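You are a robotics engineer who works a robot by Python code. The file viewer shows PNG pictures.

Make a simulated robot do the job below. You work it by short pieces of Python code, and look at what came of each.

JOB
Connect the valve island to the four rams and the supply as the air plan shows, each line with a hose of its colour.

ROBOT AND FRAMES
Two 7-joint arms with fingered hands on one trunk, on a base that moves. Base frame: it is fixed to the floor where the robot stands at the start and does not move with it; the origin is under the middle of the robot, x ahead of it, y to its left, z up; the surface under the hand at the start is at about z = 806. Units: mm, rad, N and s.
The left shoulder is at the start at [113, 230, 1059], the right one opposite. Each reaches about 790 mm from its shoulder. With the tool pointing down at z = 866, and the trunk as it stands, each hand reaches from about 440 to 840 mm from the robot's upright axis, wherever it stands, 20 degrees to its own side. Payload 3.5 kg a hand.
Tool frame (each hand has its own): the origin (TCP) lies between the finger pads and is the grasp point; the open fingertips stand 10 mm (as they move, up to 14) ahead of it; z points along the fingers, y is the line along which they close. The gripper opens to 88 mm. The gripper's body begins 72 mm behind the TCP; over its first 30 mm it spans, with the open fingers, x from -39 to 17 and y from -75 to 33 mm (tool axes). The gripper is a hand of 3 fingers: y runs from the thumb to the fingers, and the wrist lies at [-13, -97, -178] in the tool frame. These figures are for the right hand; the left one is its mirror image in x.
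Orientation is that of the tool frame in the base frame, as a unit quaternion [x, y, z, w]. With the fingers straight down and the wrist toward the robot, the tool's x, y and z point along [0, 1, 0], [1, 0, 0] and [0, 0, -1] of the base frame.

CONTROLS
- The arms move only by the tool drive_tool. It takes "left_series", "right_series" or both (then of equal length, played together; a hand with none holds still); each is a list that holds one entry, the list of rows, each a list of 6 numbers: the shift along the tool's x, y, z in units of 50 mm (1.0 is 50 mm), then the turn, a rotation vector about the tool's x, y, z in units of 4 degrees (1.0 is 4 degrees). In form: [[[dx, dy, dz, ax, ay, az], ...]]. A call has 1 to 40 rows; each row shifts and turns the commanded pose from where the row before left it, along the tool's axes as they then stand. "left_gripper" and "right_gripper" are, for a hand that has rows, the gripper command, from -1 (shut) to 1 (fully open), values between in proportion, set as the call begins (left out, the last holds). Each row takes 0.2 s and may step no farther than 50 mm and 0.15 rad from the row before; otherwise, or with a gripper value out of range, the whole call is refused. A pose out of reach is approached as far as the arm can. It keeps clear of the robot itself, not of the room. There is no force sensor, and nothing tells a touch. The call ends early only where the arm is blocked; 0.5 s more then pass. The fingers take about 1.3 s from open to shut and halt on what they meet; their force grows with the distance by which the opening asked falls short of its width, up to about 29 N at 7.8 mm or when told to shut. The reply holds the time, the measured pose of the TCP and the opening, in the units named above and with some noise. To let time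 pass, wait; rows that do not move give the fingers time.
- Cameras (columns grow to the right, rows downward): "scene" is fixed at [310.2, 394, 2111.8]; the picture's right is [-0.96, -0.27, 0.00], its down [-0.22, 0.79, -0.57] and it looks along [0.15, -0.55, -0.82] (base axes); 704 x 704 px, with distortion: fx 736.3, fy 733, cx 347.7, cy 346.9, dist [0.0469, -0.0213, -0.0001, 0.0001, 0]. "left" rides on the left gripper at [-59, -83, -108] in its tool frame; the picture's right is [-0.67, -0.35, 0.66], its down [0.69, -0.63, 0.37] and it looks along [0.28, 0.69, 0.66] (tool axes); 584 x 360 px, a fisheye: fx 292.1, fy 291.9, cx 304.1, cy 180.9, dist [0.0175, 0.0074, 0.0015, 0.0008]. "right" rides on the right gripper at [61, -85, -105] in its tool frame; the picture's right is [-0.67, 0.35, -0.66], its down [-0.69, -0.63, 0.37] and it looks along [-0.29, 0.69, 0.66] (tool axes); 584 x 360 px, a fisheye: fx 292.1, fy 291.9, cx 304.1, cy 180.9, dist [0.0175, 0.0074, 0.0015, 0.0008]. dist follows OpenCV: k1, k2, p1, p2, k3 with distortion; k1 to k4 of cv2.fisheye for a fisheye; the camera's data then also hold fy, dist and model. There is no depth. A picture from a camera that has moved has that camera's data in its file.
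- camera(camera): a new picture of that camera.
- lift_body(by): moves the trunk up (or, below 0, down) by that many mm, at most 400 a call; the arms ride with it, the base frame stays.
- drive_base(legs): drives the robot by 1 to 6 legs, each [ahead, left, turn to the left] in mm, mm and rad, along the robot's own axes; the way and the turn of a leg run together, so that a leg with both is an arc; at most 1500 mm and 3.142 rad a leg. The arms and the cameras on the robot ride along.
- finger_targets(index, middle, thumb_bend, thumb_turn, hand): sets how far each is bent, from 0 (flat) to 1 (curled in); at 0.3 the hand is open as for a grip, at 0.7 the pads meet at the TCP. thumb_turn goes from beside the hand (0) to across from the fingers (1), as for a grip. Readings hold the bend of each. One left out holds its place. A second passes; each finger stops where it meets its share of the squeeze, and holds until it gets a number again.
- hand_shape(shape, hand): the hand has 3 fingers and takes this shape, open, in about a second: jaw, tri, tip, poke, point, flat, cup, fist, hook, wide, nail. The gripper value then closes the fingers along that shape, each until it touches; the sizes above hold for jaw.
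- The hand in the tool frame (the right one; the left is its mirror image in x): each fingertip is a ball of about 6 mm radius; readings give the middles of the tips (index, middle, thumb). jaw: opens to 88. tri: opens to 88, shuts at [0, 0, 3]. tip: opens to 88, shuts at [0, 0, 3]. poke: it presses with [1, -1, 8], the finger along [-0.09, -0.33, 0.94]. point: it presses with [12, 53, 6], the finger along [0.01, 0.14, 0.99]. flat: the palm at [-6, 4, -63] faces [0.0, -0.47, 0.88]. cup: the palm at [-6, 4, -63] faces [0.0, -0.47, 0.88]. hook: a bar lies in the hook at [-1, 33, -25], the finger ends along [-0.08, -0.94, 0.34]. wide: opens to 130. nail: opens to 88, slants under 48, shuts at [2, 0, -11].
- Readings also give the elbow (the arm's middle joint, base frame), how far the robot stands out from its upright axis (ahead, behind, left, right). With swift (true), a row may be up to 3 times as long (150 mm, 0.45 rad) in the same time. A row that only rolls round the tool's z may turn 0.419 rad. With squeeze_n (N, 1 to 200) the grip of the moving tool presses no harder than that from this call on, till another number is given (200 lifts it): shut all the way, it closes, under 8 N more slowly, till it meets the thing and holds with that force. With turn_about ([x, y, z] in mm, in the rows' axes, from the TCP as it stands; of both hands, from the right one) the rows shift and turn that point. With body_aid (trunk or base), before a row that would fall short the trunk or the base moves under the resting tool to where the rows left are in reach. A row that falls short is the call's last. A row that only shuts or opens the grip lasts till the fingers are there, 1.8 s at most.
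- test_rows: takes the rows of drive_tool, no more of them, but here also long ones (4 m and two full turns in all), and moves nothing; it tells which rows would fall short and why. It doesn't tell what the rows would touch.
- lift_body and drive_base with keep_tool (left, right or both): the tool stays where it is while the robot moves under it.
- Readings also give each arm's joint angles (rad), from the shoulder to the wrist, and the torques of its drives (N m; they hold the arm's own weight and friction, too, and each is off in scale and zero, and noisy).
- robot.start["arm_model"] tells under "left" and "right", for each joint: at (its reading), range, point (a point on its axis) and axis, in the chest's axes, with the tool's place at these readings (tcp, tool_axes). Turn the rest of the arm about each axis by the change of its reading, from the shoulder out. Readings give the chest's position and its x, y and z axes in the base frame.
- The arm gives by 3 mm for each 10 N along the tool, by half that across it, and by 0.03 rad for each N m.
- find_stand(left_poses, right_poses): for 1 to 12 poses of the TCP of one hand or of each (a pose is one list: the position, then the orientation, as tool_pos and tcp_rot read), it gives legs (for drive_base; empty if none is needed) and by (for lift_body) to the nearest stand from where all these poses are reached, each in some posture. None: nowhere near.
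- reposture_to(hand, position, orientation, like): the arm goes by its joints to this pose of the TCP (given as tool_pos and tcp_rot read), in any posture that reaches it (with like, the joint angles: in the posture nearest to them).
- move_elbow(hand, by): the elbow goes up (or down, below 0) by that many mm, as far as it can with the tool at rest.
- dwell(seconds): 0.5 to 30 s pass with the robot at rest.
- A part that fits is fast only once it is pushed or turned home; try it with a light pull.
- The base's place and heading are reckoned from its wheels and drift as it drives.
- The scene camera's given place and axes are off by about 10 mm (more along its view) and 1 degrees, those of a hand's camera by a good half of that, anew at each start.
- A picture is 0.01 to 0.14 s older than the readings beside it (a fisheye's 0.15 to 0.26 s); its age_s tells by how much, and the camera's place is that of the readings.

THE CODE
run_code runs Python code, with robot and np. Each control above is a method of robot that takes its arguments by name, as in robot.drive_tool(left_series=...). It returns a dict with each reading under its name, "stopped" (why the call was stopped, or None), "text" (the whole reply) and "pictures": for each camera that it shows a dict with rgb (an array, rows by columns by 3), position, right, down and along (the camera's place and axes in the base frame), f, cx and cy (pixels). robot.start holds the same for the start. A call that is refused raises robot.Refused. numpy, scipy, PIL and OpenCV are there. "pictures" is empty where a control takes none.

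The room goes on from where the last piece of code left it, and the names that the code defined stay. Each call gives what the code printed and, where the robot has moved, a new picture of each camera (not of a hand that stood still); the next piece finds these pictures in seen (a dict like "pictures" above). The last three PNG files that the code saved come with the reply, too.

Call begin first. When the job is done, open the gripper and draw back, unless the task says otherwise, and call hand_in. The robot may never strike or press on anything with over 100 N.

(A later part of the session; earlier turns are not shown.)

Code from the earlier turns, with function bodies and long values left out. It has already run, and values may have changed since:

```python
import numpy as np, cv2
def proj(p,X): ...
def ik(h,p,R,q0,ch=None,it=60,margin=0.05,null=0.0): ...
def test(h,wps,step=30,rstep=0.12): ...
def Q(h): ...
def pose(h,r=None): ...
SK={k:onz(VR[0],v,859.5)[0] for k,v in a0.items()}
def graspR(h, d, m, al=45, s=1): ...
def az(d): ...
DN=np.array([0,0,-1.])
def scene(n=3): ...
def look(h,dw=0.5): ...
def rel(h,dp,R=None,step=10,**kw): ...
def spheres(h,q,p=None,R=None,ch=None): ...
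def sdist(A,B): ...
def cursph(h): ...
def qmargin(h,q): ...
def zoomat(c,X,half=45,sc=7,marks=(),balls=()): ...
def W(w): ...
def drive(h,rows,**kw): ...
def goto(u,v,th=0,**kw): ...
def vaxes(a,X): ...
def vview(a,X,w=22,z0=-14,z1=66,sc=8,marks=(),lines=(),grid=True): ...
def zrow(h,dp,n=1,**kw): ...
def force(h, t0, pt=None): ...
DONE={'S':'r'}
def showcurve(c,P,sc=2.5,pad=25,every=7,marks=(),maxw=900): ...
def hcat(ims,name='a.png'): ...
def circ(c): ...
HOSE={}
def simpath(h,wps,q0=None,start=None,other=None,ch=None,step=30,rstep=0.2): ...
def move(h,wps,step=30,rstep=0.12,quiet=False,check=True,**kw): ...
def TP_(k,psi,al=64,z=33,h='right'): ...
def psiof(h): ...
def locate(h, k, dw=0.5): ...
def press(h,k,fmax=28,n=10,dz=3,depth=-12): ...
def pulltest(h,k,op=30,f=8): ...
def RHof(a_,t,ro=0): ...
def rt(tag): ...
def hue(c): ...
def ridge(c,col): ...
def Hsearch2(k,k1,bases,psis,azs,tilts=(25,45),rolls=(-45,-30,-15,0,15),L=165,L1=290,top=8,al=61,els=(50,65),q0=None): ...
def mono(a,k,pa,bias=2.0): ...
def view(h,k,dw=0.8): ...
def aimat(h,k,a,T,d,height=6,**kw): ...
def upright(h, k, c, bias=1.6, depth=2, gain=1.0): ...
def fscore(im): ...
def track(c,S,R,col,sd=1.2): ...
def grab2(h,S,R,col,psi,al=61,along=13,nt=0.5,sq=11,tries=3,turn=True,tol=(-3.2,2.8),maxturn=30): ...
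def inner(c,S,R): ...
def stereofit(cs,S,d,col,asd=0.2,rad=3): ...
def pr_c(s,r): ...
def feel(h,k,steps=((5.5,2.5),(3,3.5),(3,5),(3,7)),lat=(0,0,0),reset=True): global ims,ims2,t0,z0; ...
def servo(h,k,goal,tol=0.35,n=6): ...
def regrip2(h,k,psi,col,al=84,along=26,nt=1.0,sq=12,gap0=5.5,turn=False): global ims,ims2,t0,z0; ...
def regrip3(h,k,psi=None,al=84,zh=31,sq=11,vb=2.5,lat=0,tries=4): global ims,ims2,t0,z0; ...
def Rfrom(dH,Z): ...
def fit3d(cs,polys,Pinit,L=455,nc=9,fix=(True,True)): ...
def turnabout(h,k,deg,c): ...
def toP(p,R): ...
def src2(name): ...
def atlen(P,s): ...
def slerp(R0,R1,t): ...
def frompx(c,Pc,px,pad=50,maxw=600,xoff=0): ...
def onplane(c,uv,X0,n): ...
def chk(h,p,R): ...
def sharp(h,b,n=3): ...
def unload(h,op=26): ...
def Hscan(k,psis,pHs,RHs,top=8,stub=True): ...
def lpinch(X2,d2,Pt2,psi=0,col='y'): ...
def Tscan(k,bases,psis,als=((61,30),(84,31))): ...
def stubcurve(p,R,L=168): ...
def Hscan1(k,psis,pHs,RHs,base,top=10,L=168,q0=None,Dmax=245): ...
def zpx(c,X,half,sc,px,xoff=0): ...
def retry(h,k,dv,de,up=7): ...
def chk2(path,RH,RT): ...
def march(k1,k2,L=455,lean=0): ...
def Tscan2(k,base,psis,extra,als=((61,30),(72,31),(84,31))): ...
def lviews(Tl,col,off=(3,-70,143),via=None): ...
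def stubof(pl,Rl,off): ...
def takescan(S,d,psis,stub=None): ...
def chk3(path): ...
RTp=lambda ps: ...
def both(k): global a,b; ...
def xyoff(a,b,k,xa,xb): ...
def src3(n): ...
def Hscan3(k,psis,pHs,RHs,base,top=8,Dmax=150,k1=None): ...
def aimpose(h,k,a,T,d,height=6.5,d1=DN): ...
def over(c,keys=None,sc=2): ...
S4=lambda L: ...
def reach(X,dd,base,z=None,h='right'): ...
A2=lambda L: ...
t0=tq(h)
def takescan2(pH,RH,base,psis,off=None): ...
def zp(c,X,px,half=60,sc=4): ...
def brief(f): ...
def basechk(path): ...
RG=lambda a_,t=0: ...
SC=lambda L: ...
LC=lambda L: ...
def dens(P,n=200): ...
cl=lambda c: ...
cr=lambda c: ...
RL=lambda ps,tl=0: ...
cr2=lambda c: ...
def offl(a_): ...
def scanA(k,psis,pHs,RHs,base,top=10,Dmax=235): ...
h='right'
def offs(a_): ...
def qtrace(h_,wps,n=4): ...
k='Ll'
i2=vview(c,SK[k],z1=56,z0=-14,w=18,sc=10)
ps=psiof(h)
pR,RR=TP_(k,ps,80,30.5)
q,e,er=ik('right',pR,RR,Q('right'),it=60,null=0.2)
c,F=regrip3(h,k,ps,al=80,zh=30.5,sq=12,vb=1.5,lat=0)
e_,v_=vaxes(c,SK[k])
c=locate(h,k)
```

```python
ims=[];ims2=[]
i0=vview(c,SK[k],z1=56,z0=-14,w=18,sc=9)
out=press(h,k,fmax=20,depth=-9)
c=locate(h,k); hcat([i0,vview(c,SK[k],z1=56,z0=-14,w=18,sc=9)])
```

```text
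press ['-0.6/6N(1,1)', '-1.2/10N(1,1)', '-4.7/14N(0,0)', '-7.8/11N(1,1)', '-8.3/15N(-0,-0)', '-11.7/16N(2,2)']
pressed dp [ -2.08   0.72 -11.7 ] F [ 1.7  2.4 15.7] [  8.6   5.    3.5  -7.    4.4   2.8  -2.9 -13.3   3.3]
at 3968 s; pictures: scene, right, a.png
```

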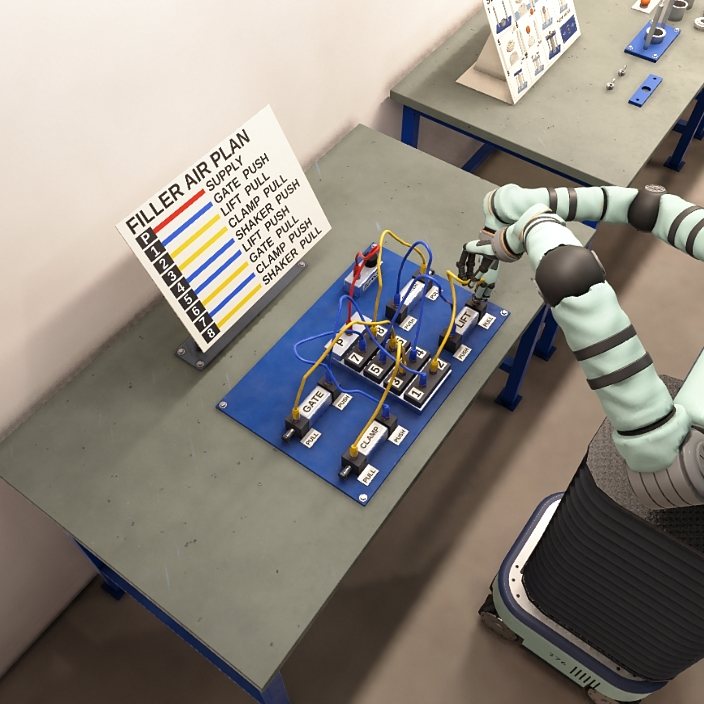

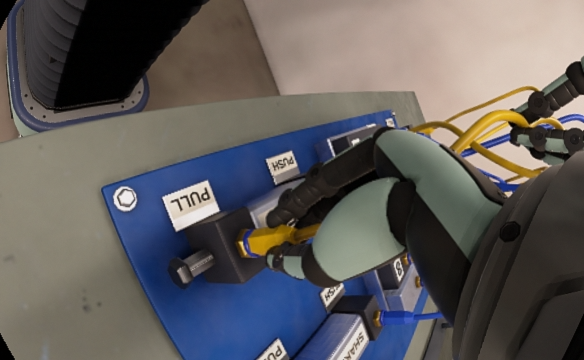

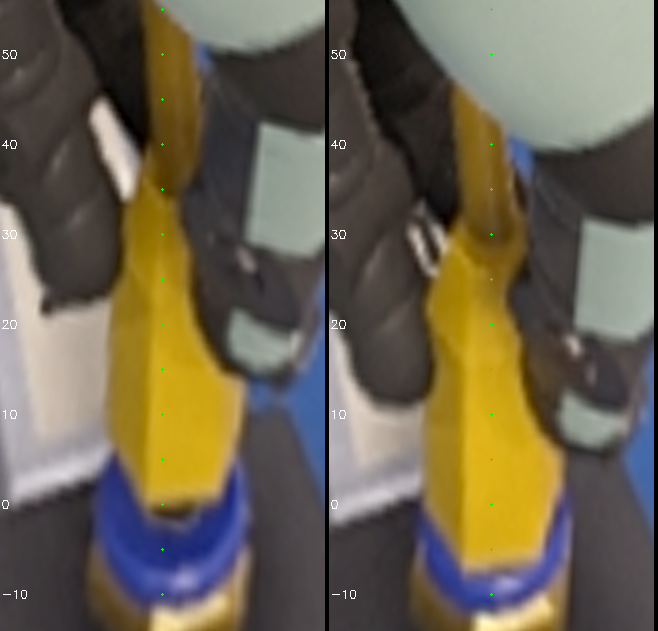

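```python
ims=[];ims2=[]
out=pulltest(h,k,op=24,f=6)
psi=psiof(h); p,R=pose(h)
R1=graspR(h,DN,az(psi),68,1); R2=graspR(h,DN,az(psi),50,1)
wps=[(p-az(psi)*14+[0,0,10],R1),(SK[k]-az(psi)*46+[0,-14,52],R2)]
print(simpath(h,wps)); move(h,wps,step=8)
c=locate(h,k); c2=sharp(h,c,2); hcat([vview(c2,SK[kk],z1=40,z0=-16,w=13,sc=11) for kk in ('Ll','Ls','Ss')])
```

```text
pull ['-0.9N', '3.5/-2.9N', '3.1/-6.0N']
pull dp [-0.99 -0.79 -6.4 ] F [-0.   2.4 -6. ] [  8.3   5.7   5.   -7.3   5.6   4.5  -3.9 -10.6   3.7]
open dp [-2.72 -1.01 -7.2 ] F [0.  0.7 1.1] [  7.4  18.4   3.6  -6.9  17.1   2.8  -0.3 -19.5   3.5]
{'err': 0.0, 'margin': 0.66, 'env': 37.63, 'other': 70.56, 'hose': 68.42, 'q': array([ 0.65,  0.98, -0.51,  1.86,  1.98, -1.17, -1.32])}
right at [ 481.66 -275.53  913.  ] err [-0.08  0.06  0.72] rot 0.4 w 25.1 margin 0.64
at 3980 s; pictures: scene, right, a.png
```

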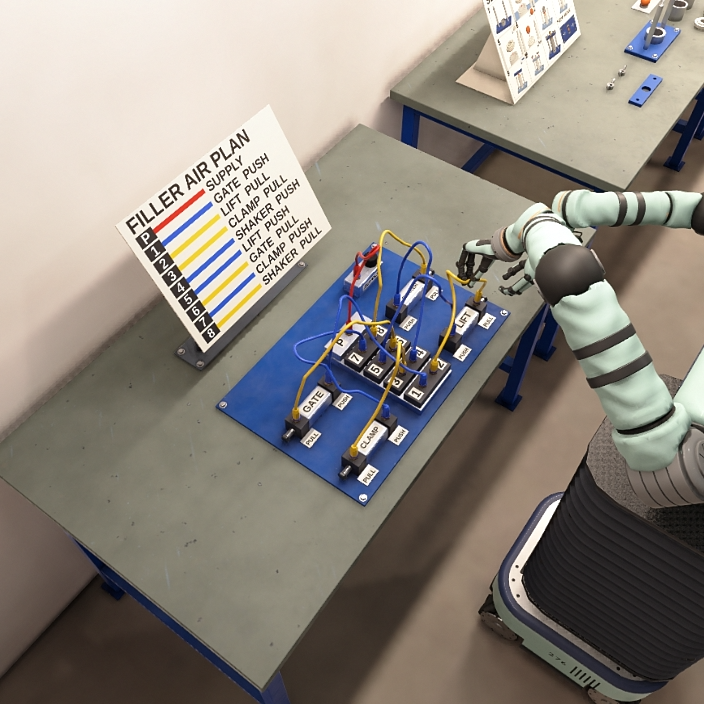

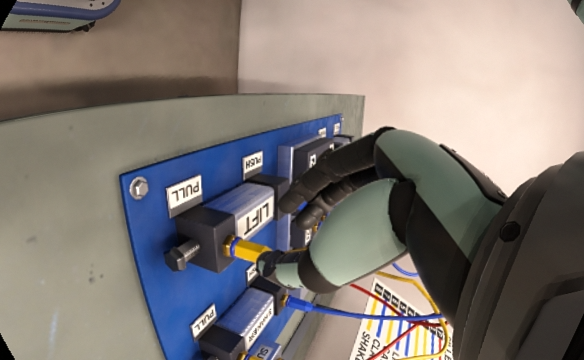

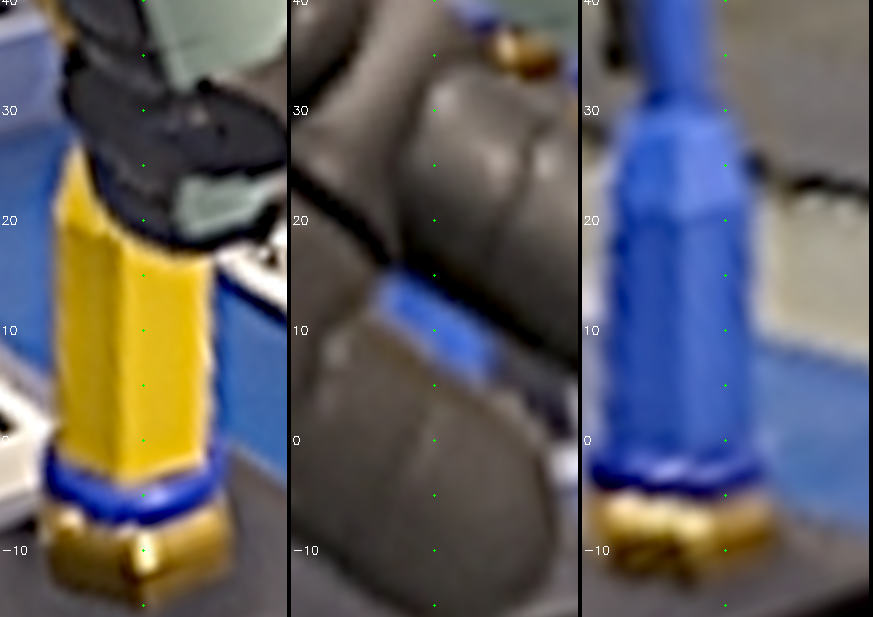

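```python
DONE['Ll']='y'
move('right',[(np.array([455,-330,950.]),RTp(15))],step=12)
RH2=RHof(258,28,0); p2=np.array([503,-163,1036.])
print(simpath('left',[(p2,RH2),(p2-RH2[:,2]*50,RH2),(p2-RH2[:,2]*110+[-20,0,0],RH2)]))
move('left',[(p2,RH2)],step=7)
drive('left',[[0]*6]*3,grip=W(32),squeeze_n=200); b=look('left',1.0)
move('left',[(p2-RH2[:,2]*45,RH2)],step=8); b2=look('left',0.8)
hcat([b['rgb'],b2['rgb']])
```

```text
right at [ 454.89 -330.23  951.7 ] err [-0.11 -0.23  1.7 ] rot 0.4 w 25.1 margin 0.54
{'err': 0.0, 'margin': 0.55, 'env': 181.83, 'other': 77.79, 'hose': 70.42, 'q': array([ 2.31,  0.24, -1.61,  1.28,  2.07, -1.9 ,  1.72])}
left at [ 503.35 -162.15 1034.1 ] err [ 0.35  0.85 -1.9 ] rot 0.4 w 0.3 margin 0.46
left at [ 499.22 -184.69 1075.8 ] err [ 0.61 -1.02  0.07] rot 0.5 w 32.6 margin 0.54
at 3988 s; pictures: scene, right, left, a.png
```

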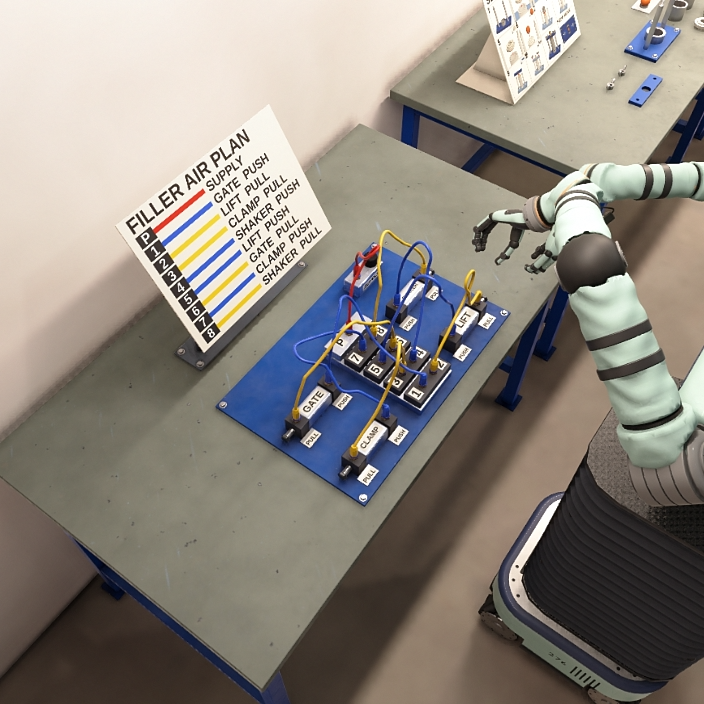

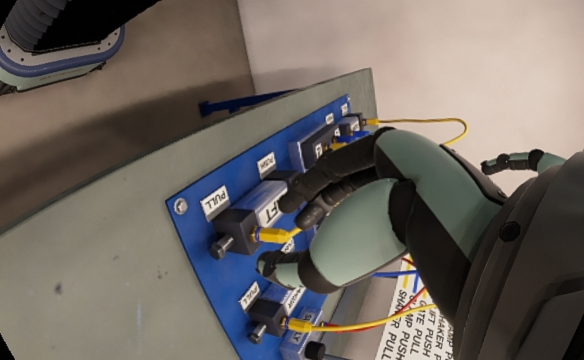

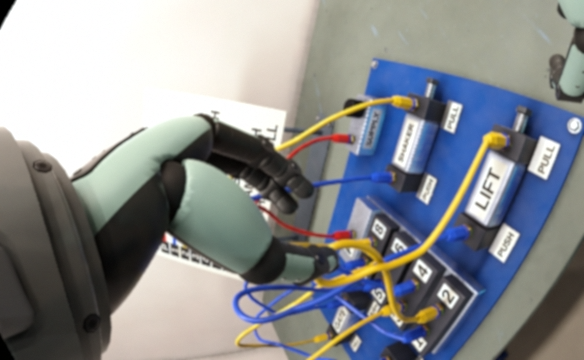

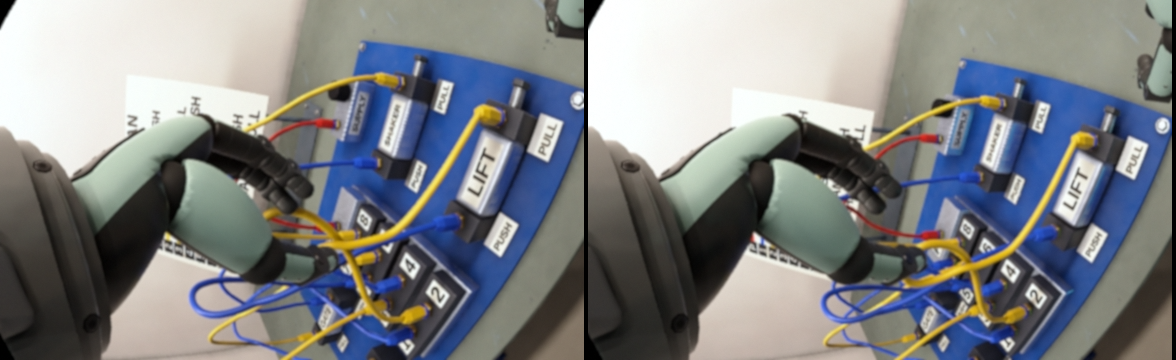

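```python
wl=[(np.array([480,-200,1130.]),RH2),(np.array([470,-120,1190.]),RHof(250,25,0))]
print(simpath('left',wl)); move('left',wl,step=14)
wr=[(np.array([430,-300,1000.]),graspR('right',DN,az(5),45,1))]
print(simpath('right',wr)); move('right',wr,step=12,grip=W(80))
b1=look('left',1.0); a1=look('right',0.5); s=scene(2)
X=np.array([515,-135,1020.])
hcat([zoomat(s,X,50,6),zoomat(a1,X,100,3),zoomat(b1,X,100,3)])
```

```text
{'err': 0.0, 'margin': 0.57, 'env': 248.7, 'other': 90.25, 'hose': 104.53, 'q': array([ 2.3 ,  0.65, -1.51,  1.65,  2.03, -1.84,  1.57])}
left at [ 469.25 -119.86 1189.1 ] err [-0.75  0.14 -0.9 ] rot 0.6 w 32.6 margin 0.39
{'err': 0.0, 'margin': 0.19, 'env': 132.31, 'other': 171.28, 'hose': 178.59, 'q': array([ 0.59,  1.37, -0.46,  2.33,  1.53, -0.81, -0.66])}
right at [ 432.36 -301.35  999.7 ] err [ 2.36 -1.35 -0.3 ] rot 0.3 w 79.5 margin 0.18
at 3994 s; pictures: scene, right, left, a.png
```

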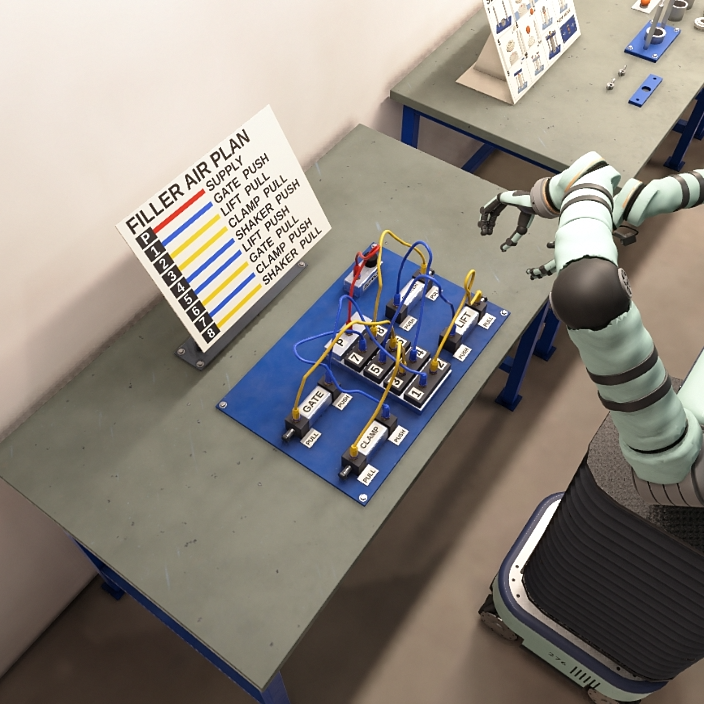

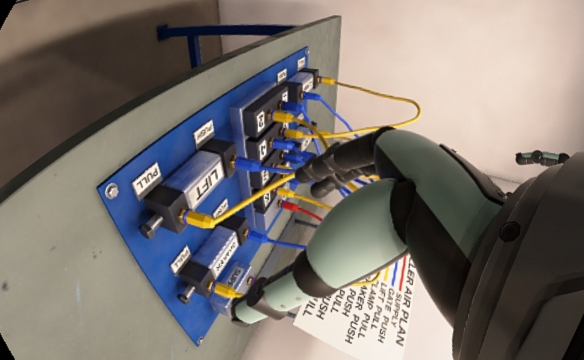

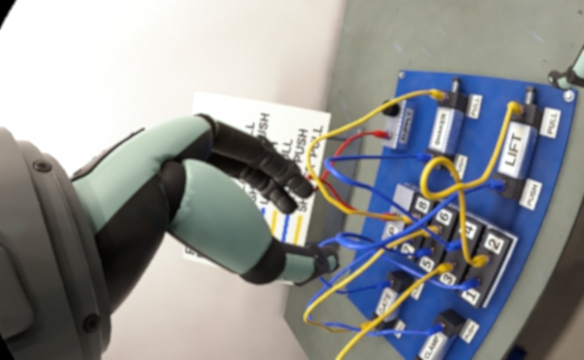

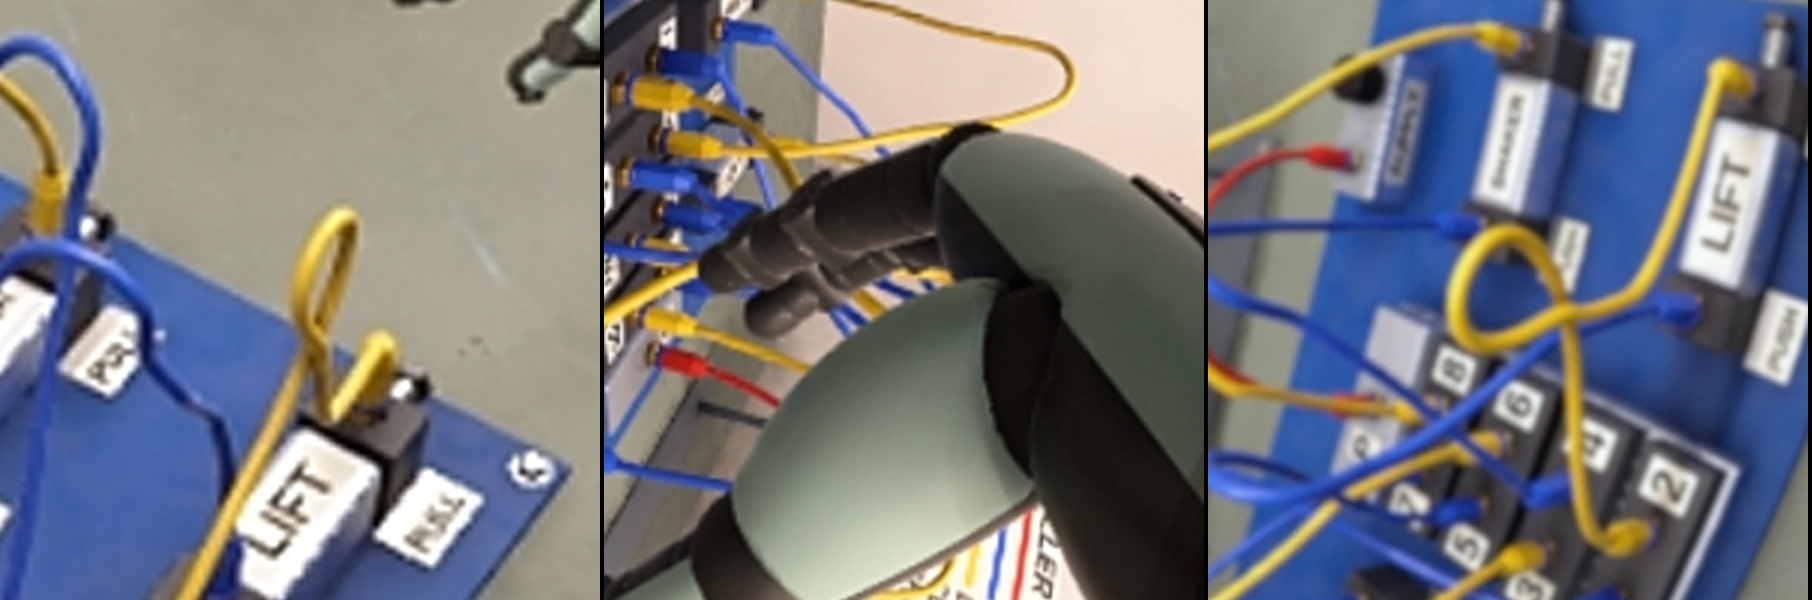

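```python
ps_=np.array([zp(s,X,p_,50,6) for p_ in [(100,800),(200,590),(250,470),(295,380),(335,310),(350,250),(340,215),(310,250),(300,310),(320,360),(335,415),(360,370),(378,340)]])
ps_[0]=proj(s,SK['2']+[0,0,30])[0]
pl_=np.array([zp(b1,X,(x-1208,y),100,3) for x,y in [(1612,540),(1585,500),(1575,400),(1565,310),(1540,255),(1500,232),(1465,265),(1455,320),(1490,348),(1560,320),(1635,295),(1675,210),(1700,130),(1722,72)]])
t=np.linspace(0,1,60)
key=np.array([SK['2']+[0,0,30],[505,-70,960],[510,-125,1005],[515,-155,1040],[515,-135,1060],[515,-110,1030],[510,-135,975],[515,-190,925],SK['Ll']+[0,0,30]])
P0=dens(key,60)
out=fit3d([s,b1],[ps_,pl_],P0,nc=13); P2=out if isinstance(out,np.ndarray) else out[0]
print(P2[::6].round(0)); HOSE['2']=P2
hcat([showcurve(s,P2,sc=5),showcurve(b1,P2,sc=3),showcurve(a1,P2,sc=2)])
```

```text
fit3d rms px 0.6 length 458
[[ 506.  -28.  892.]
 [ 508.  -46.  917.]
 [ 505.  -68.  939.]
 [ 507.  -91.  959.]
 [ 506. -115.  980.]
 [ 505. -137. 1001.]
 [ 510. -157. 1025.]
 [ 514. -147. 1050.]
 [ 511. -123. 1042.]
 [ 510. -123. 1011.]
 [ 508. -133.  982.]
 [ 503. -145.  955.]
 [ 507. -169.  935.]
 [ 514. -195.  920.]
 [ 519. -221.  904.]]
at 3994 s; pictures: a.png
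```

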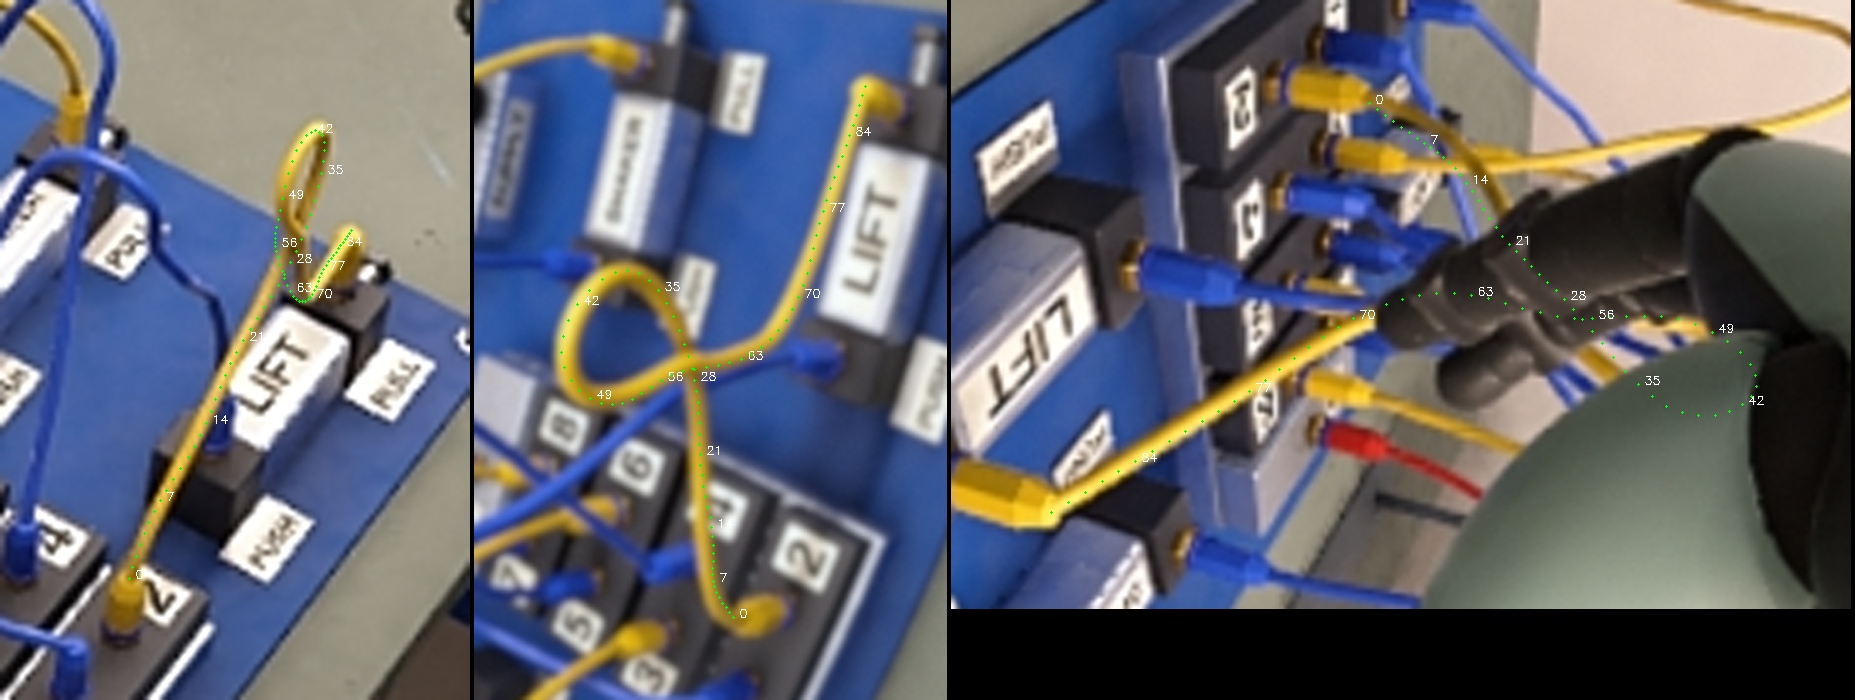

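```python
VW=[]
def shot():
    a_=look('right',1.0); a_=sharp('right',a_,3); VW.append(a_); return a_
RV=lambda ps,al=45: graspR('right',DN,az(ps),al,1)
wl=[(np.array([450,20,1215.]),RHof(245,25,0))]; print(simpath('left',wl)); move('left',wl,step=20,grip=W(60))
basechk([(20,-200),(60,-230)])
w1=[(np.array([500,-345,955.]),RV(15))]; w2=[(np.array([590,-335,920.]),RV(35))]
print(simpath('right',w1+w2),test('right',w1+w2)[:60])
```

```text
{'err': 0.0, 'margin': 0.48, 'env': 341.55, 'other': 198.94, 'hose': 122.91, 'q': array([ 2.29,  1.15, -1.5 ,  2.01,  2.03, -1.73,  1.31])}
left at [ 449.94   21.32 1212.7 ] err [-0.06  1.32 -2.3 ] rot 0.5 w 58.5 margin 0.39
(20, -200) [((126, '5'), 340), ((160, '2'), 154)]
(60, -230) [((119, '4'), 326), ((175, '2'), 167)]
{'err': 0.0, 'margin': 0.3, 'env': 69.53, 'other': 327.25, 'hose': 75.57, 'q': array([ 0.91,  0.77, -0.39,  1.1 ,  2.33, -1.66, -1.78])} every row is in reach
right fingertips at the last pose, as
at 3996 s; pictures: scene, left
```

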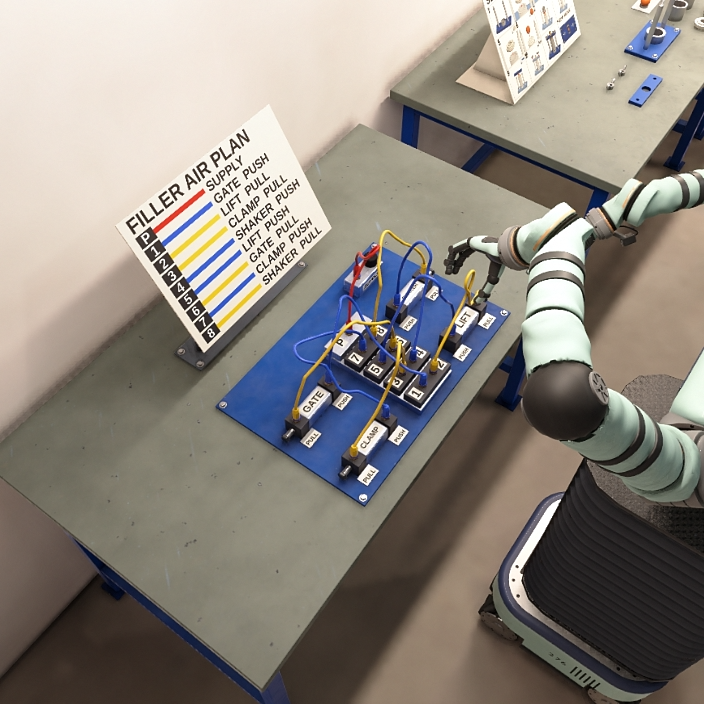

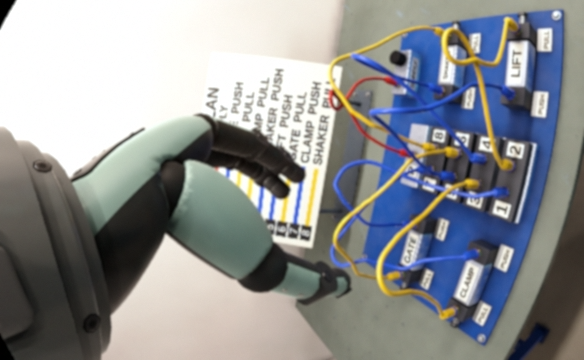

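```python
goto(50,-170)
ws=[(np.array([520,-335,965.]),RV(15,28)),(np.array([600,-325,960.]),RV(30,28)),(np.array([715,-330,960.]),RV(5,28))]
print(simpath('right',ws),test('right',ws)[:100])
```

```text
base (array([  53.86, -164.33]), np.float64(-0.19877692523292534)) None
{'err': 0.0, 'margin': 0.22, 'env': 98.96, 'other': 321.33, 'hose': 66.6, 'q': array([ 0.86,  0.79, -0.57,  1.49,  1.57, -0.7 , -1.46])} every row is in reach
right fingertips at the last pose, as now bent (base frame): [[479.0, -784.0,
at 3998 s; pictures: scene, right, left
```

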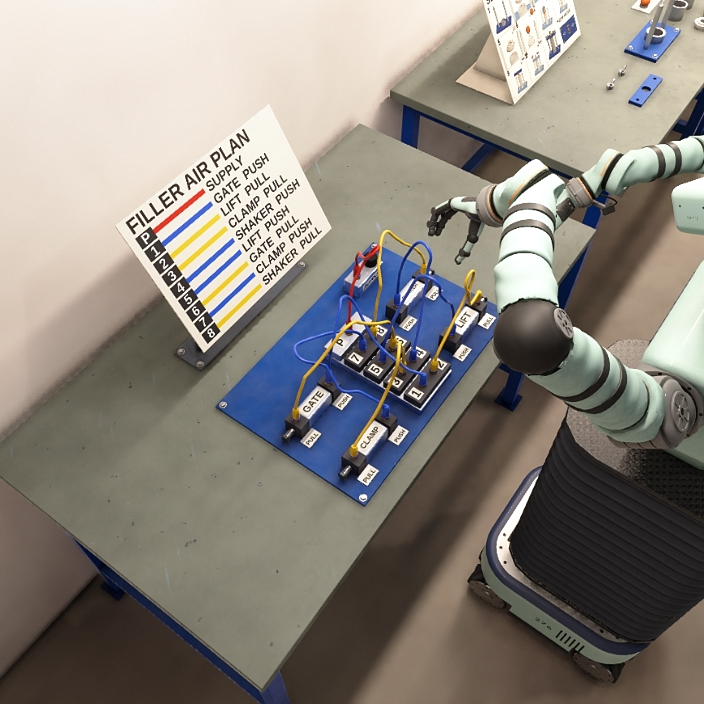

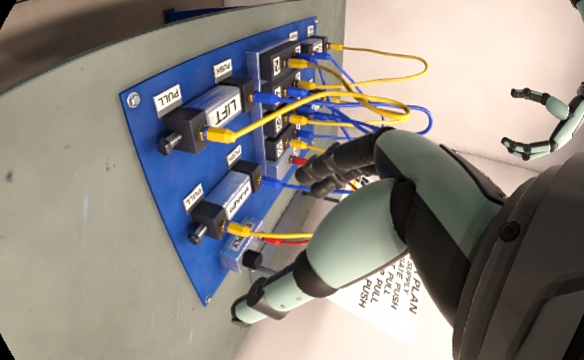

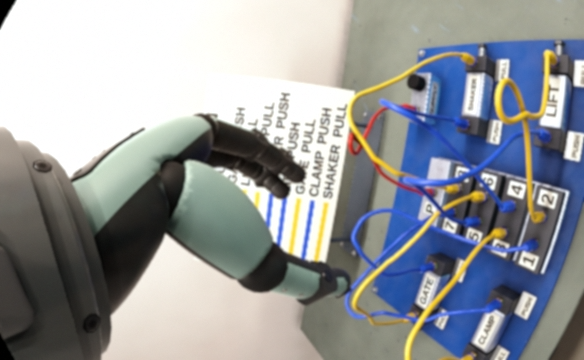

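```python
drive('right',[[0]*6]*3,grip=W(20),squeeze_n=200)
for w in ws:
    move('right',[w],step=14); shot()
rot=lambda c_,sc=2.2: cv2.resize(cv2.rotate(np.clip(c_['rgb'][:,90:330],0,255).astype(np.uint8),cv2.ROTATE_90_COUNTERCLOCKWISE),None,fx=sc*2,fy=sc*2,interpolation=cv2.INTER_CUBIC)
for i,c_ in enumerate(VW[-3:]): hcat([rot(c_,2)],'abc'[i]+'.png')
```

```text
right at [ 519.87 -334.96  964.9 ] err [-0.13  0.04 -0.1 ] rot 0.4 w 21.0 margin 0.29
right at [ 601.5  -325.33  959.8 ] err [ 1.5  -0.33 -0.2 ] rot 0.2 w 21.0 margin 0.66
right at [ 715.63 -329.15  962.1 ] err [0.63 0.85 2.1 ] rot 0.3 w 21.0 margin 1.01
at 4013 s; pictures: scene, right, a.png, b.png, c.png
```

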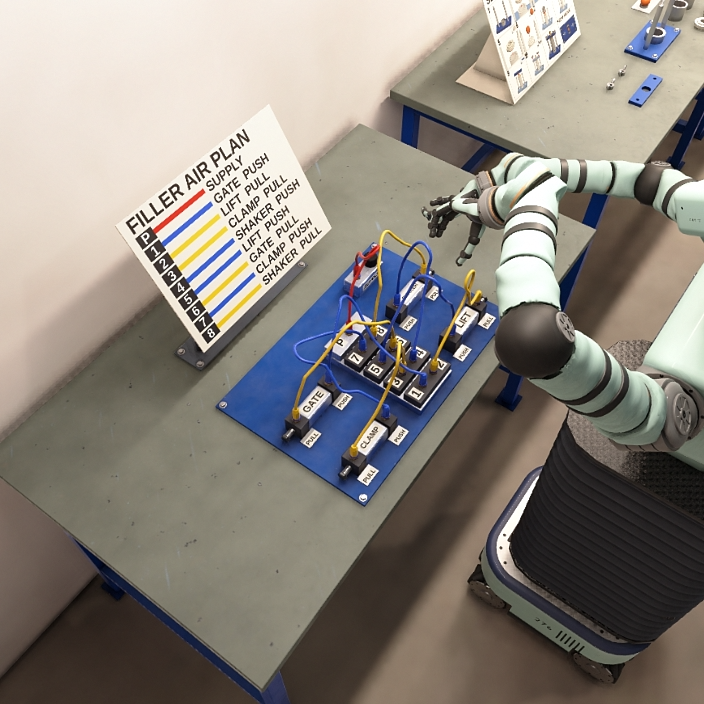

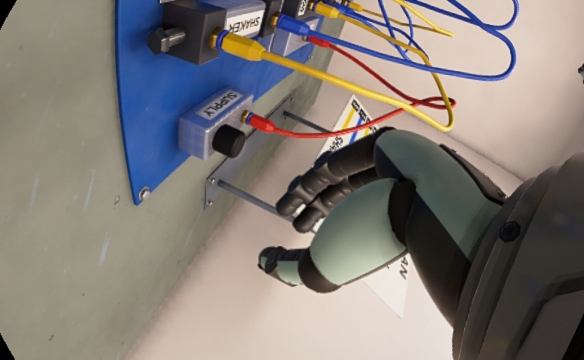

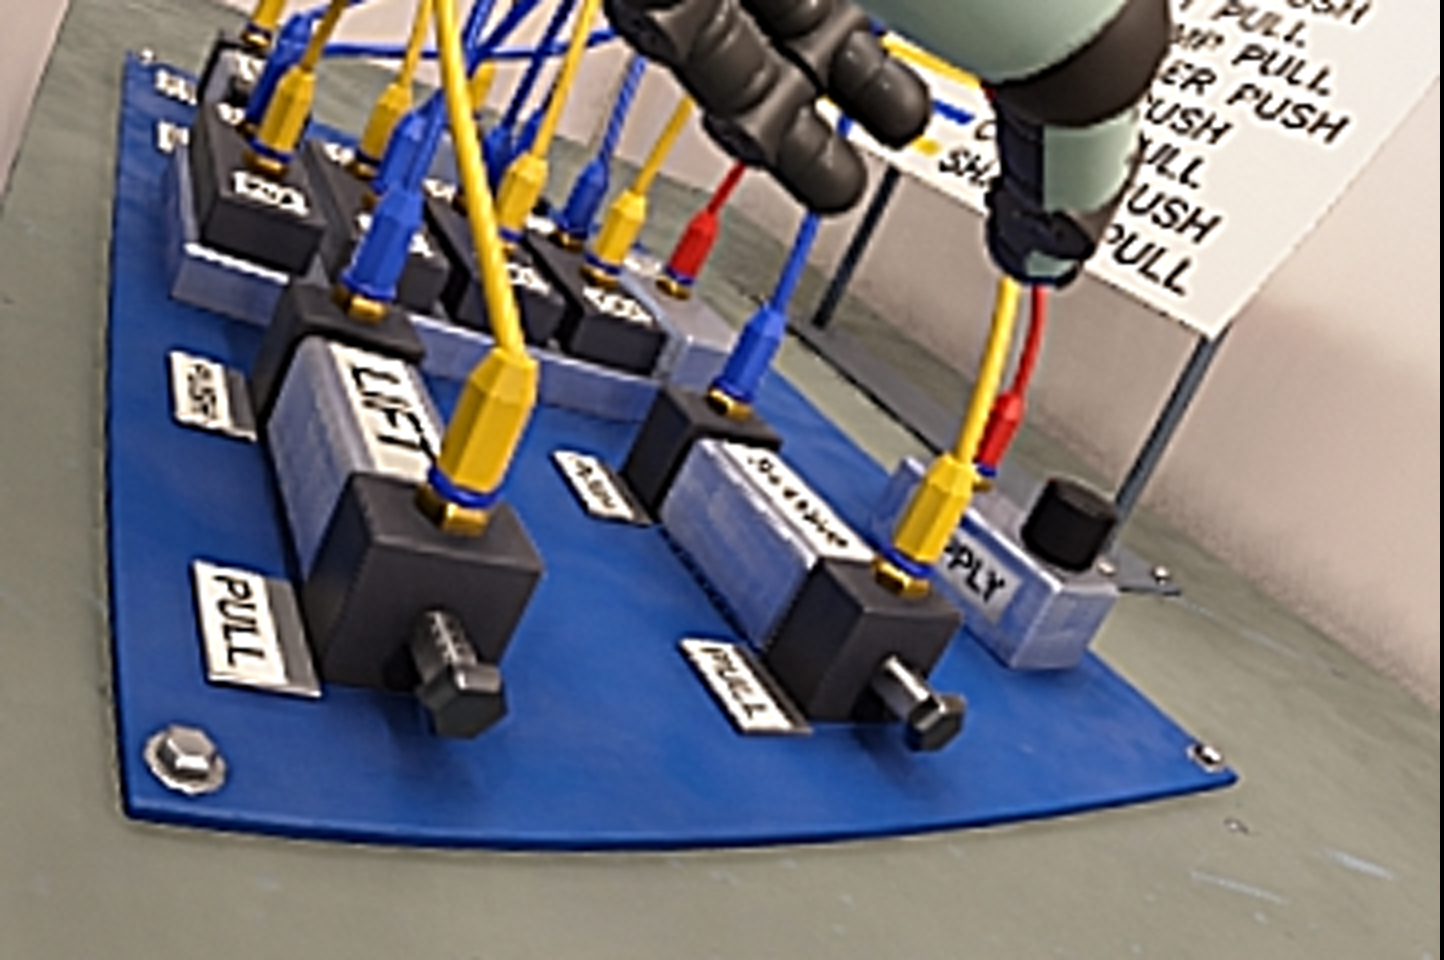

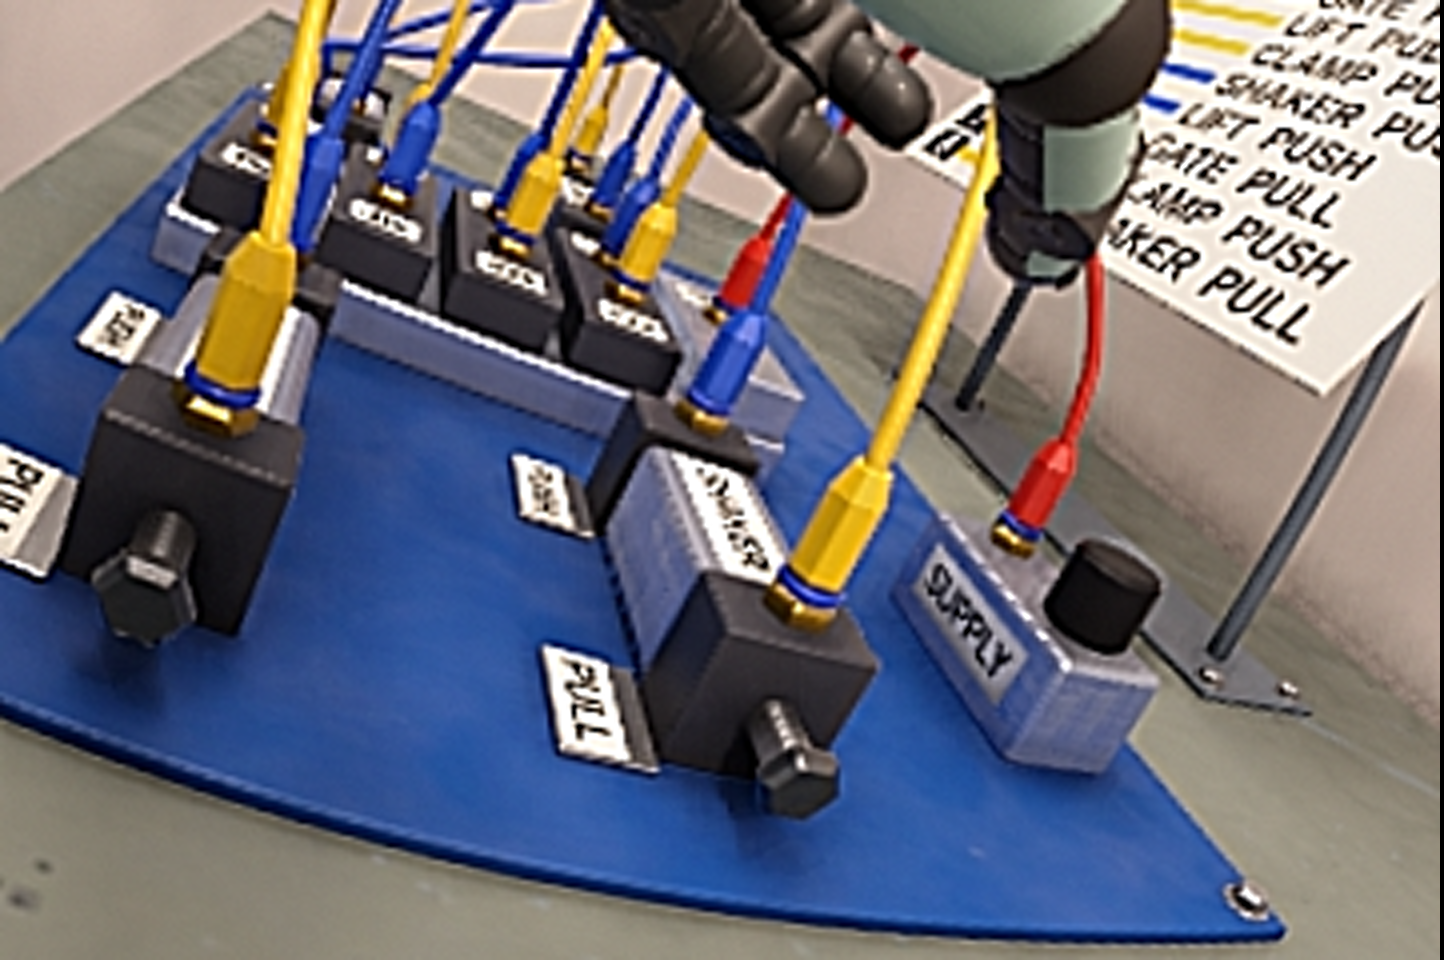

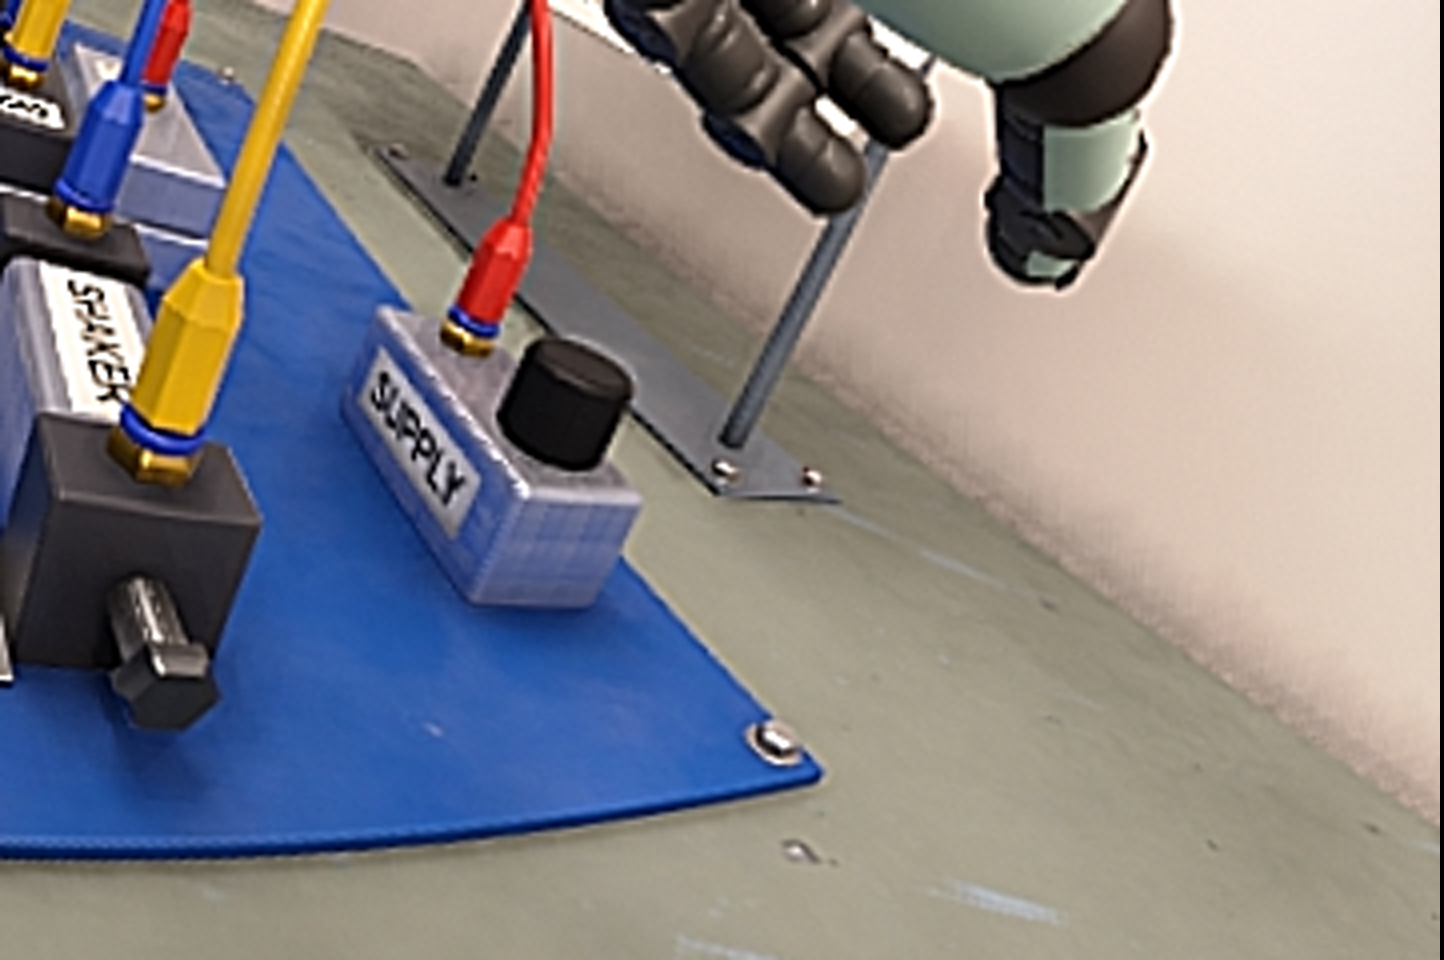

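```python
def tl_(items,name):
    L=[]
    for kk,i in items:
        im=np.ascontiguousarray(np.clip(vview(VW[i],SK[kk],z1=40,z0=-16,w=13,sc=7),0,255).astype(np.uint8)); cv2.putText(im,kk,(120,25),0,0.8,(255,255,255),2); L.append(im)
    hcat(L,name)
tl_([('Ll',0),('Ls',0),('Sl',1),('Ss',1),('S',2),('P',0),('8',1),('6',1),('4',1),('2',0)],'a.png')
back=[(np.array([600,-345,965.]),RV(15,28)),(np.array([500,-345,975.]),RV(0,35))]
print(simpath('right',back)); move('right',back,step=20)
goto(-60,-165)
pr=pose('right')[0]; w=[(np.array([405,-270,975.]),RV(-35,35))]; print(pr,simpath('right',w),test('right',w)[:80])
```

```text
{'err': 0.0, 'margin': 0.11, 'env': 102.19, 'other': 318.07, 'hose': 70.18, 'q': array([ 0.42,  1.22, -0.44,  2.4 ,  1.01, -0.8 , -0.47])}
right at [ 498.32 -344.43  972.7 ] err [-1.68  0.57 -2.3 ] rot 0.3 w 21.0 margin 0.10
base (array([ -63.74, -168.41]), np.float64(0.20229353135865127)) None
[ 386.51 -342.53  973.4 ] {'err': 0.0, 'margin': 0.07, 'env': 145.74, 'other': 191.38, 'hose': 110.25, 'q': array([ 0.64,  0.45, -0.68,  2.33,  0.55, -1.98,  0.32])} every row is in reach
right fingertips at the last pose, as now bent (base frame
at 4017 s; pictures: scene, right, left, a.png
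```

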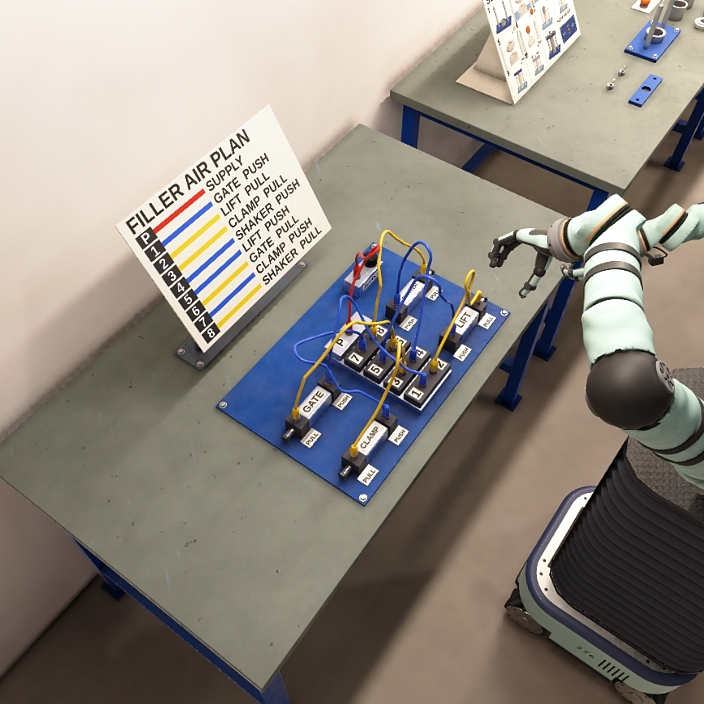

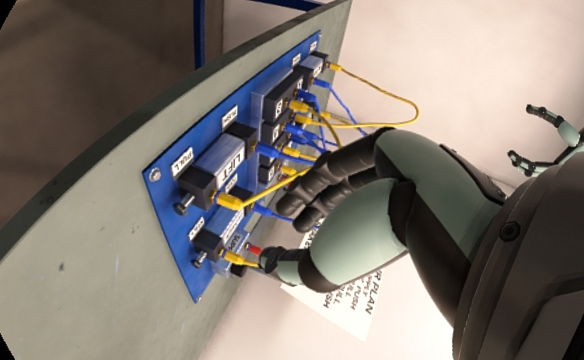

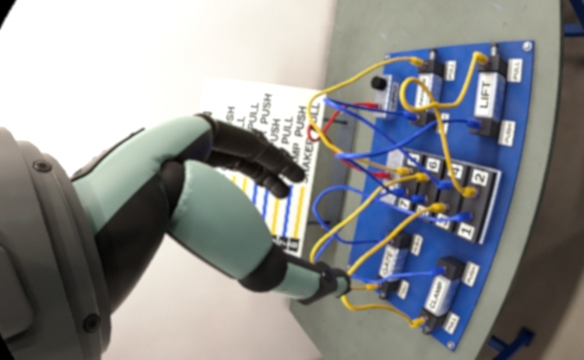

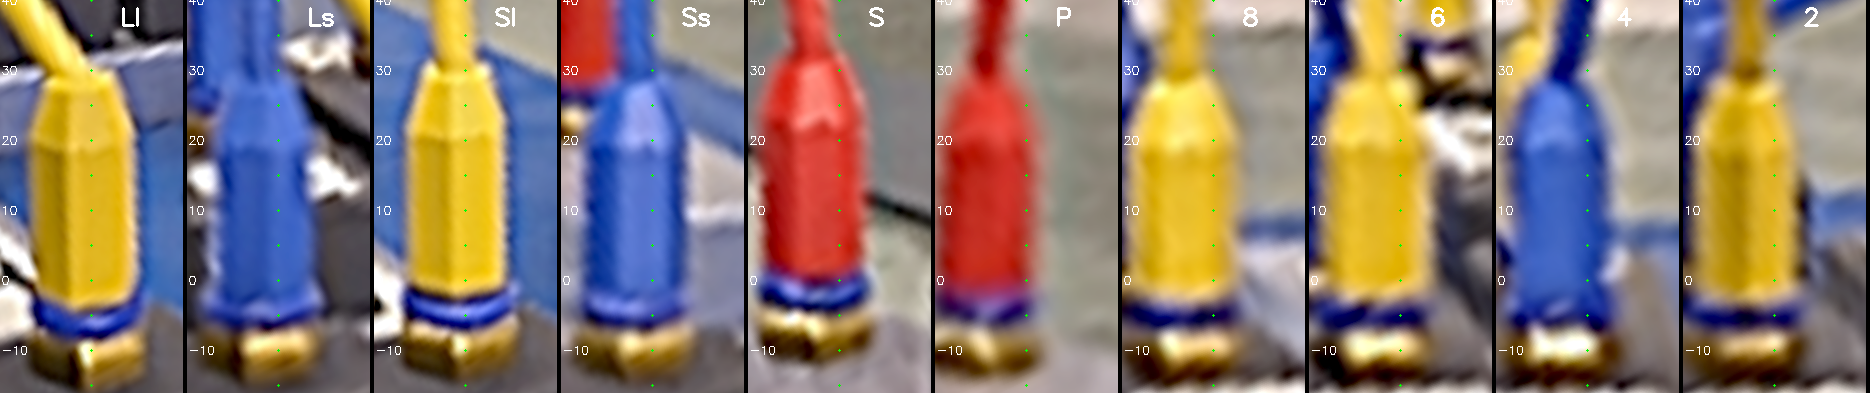

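```python
basechk([(-60,v) for v in (-100,0,100,200,300)])
goto(-60,300)
ws=[(np.array([430,140,970.]),RV(-40,33)),(np.array([440,130,965.]),RV(-62,28))]
print(simpath('right',ws),test('right',ws)[:100])
```

```text
(-60, -100) [((168, '3'), 345), ((132, '2'), 150)]
(-60, 0) [((148, '3'), 352), ((101, '2'), 150)]
(-60, 100) [((179, '3'), 352), ((103, '2'), 132)]
(-60, 200) [((240, '3'), 355), ((124, '2'), 132)]
(-60, 300) [((316, '3'), 381), ((109, '3'), 142)]
base (array([-61.8 , 299.04]), np.float64(0.48877242892406314)) None
{'err': 0.0, 'margin': 0.08, 'env': 111.03, 'other': 197.42, 'hose': 33.63, 'q': array([ 0.6 ,  0.28, -0.61,  2.12,  0.18, -2.15,  0.41])} every row is in reach
right fingertips at the last pose, as now bent (base frame): [[385.0, -298.0,
at 4020 s; pictures: scene, right, left
```

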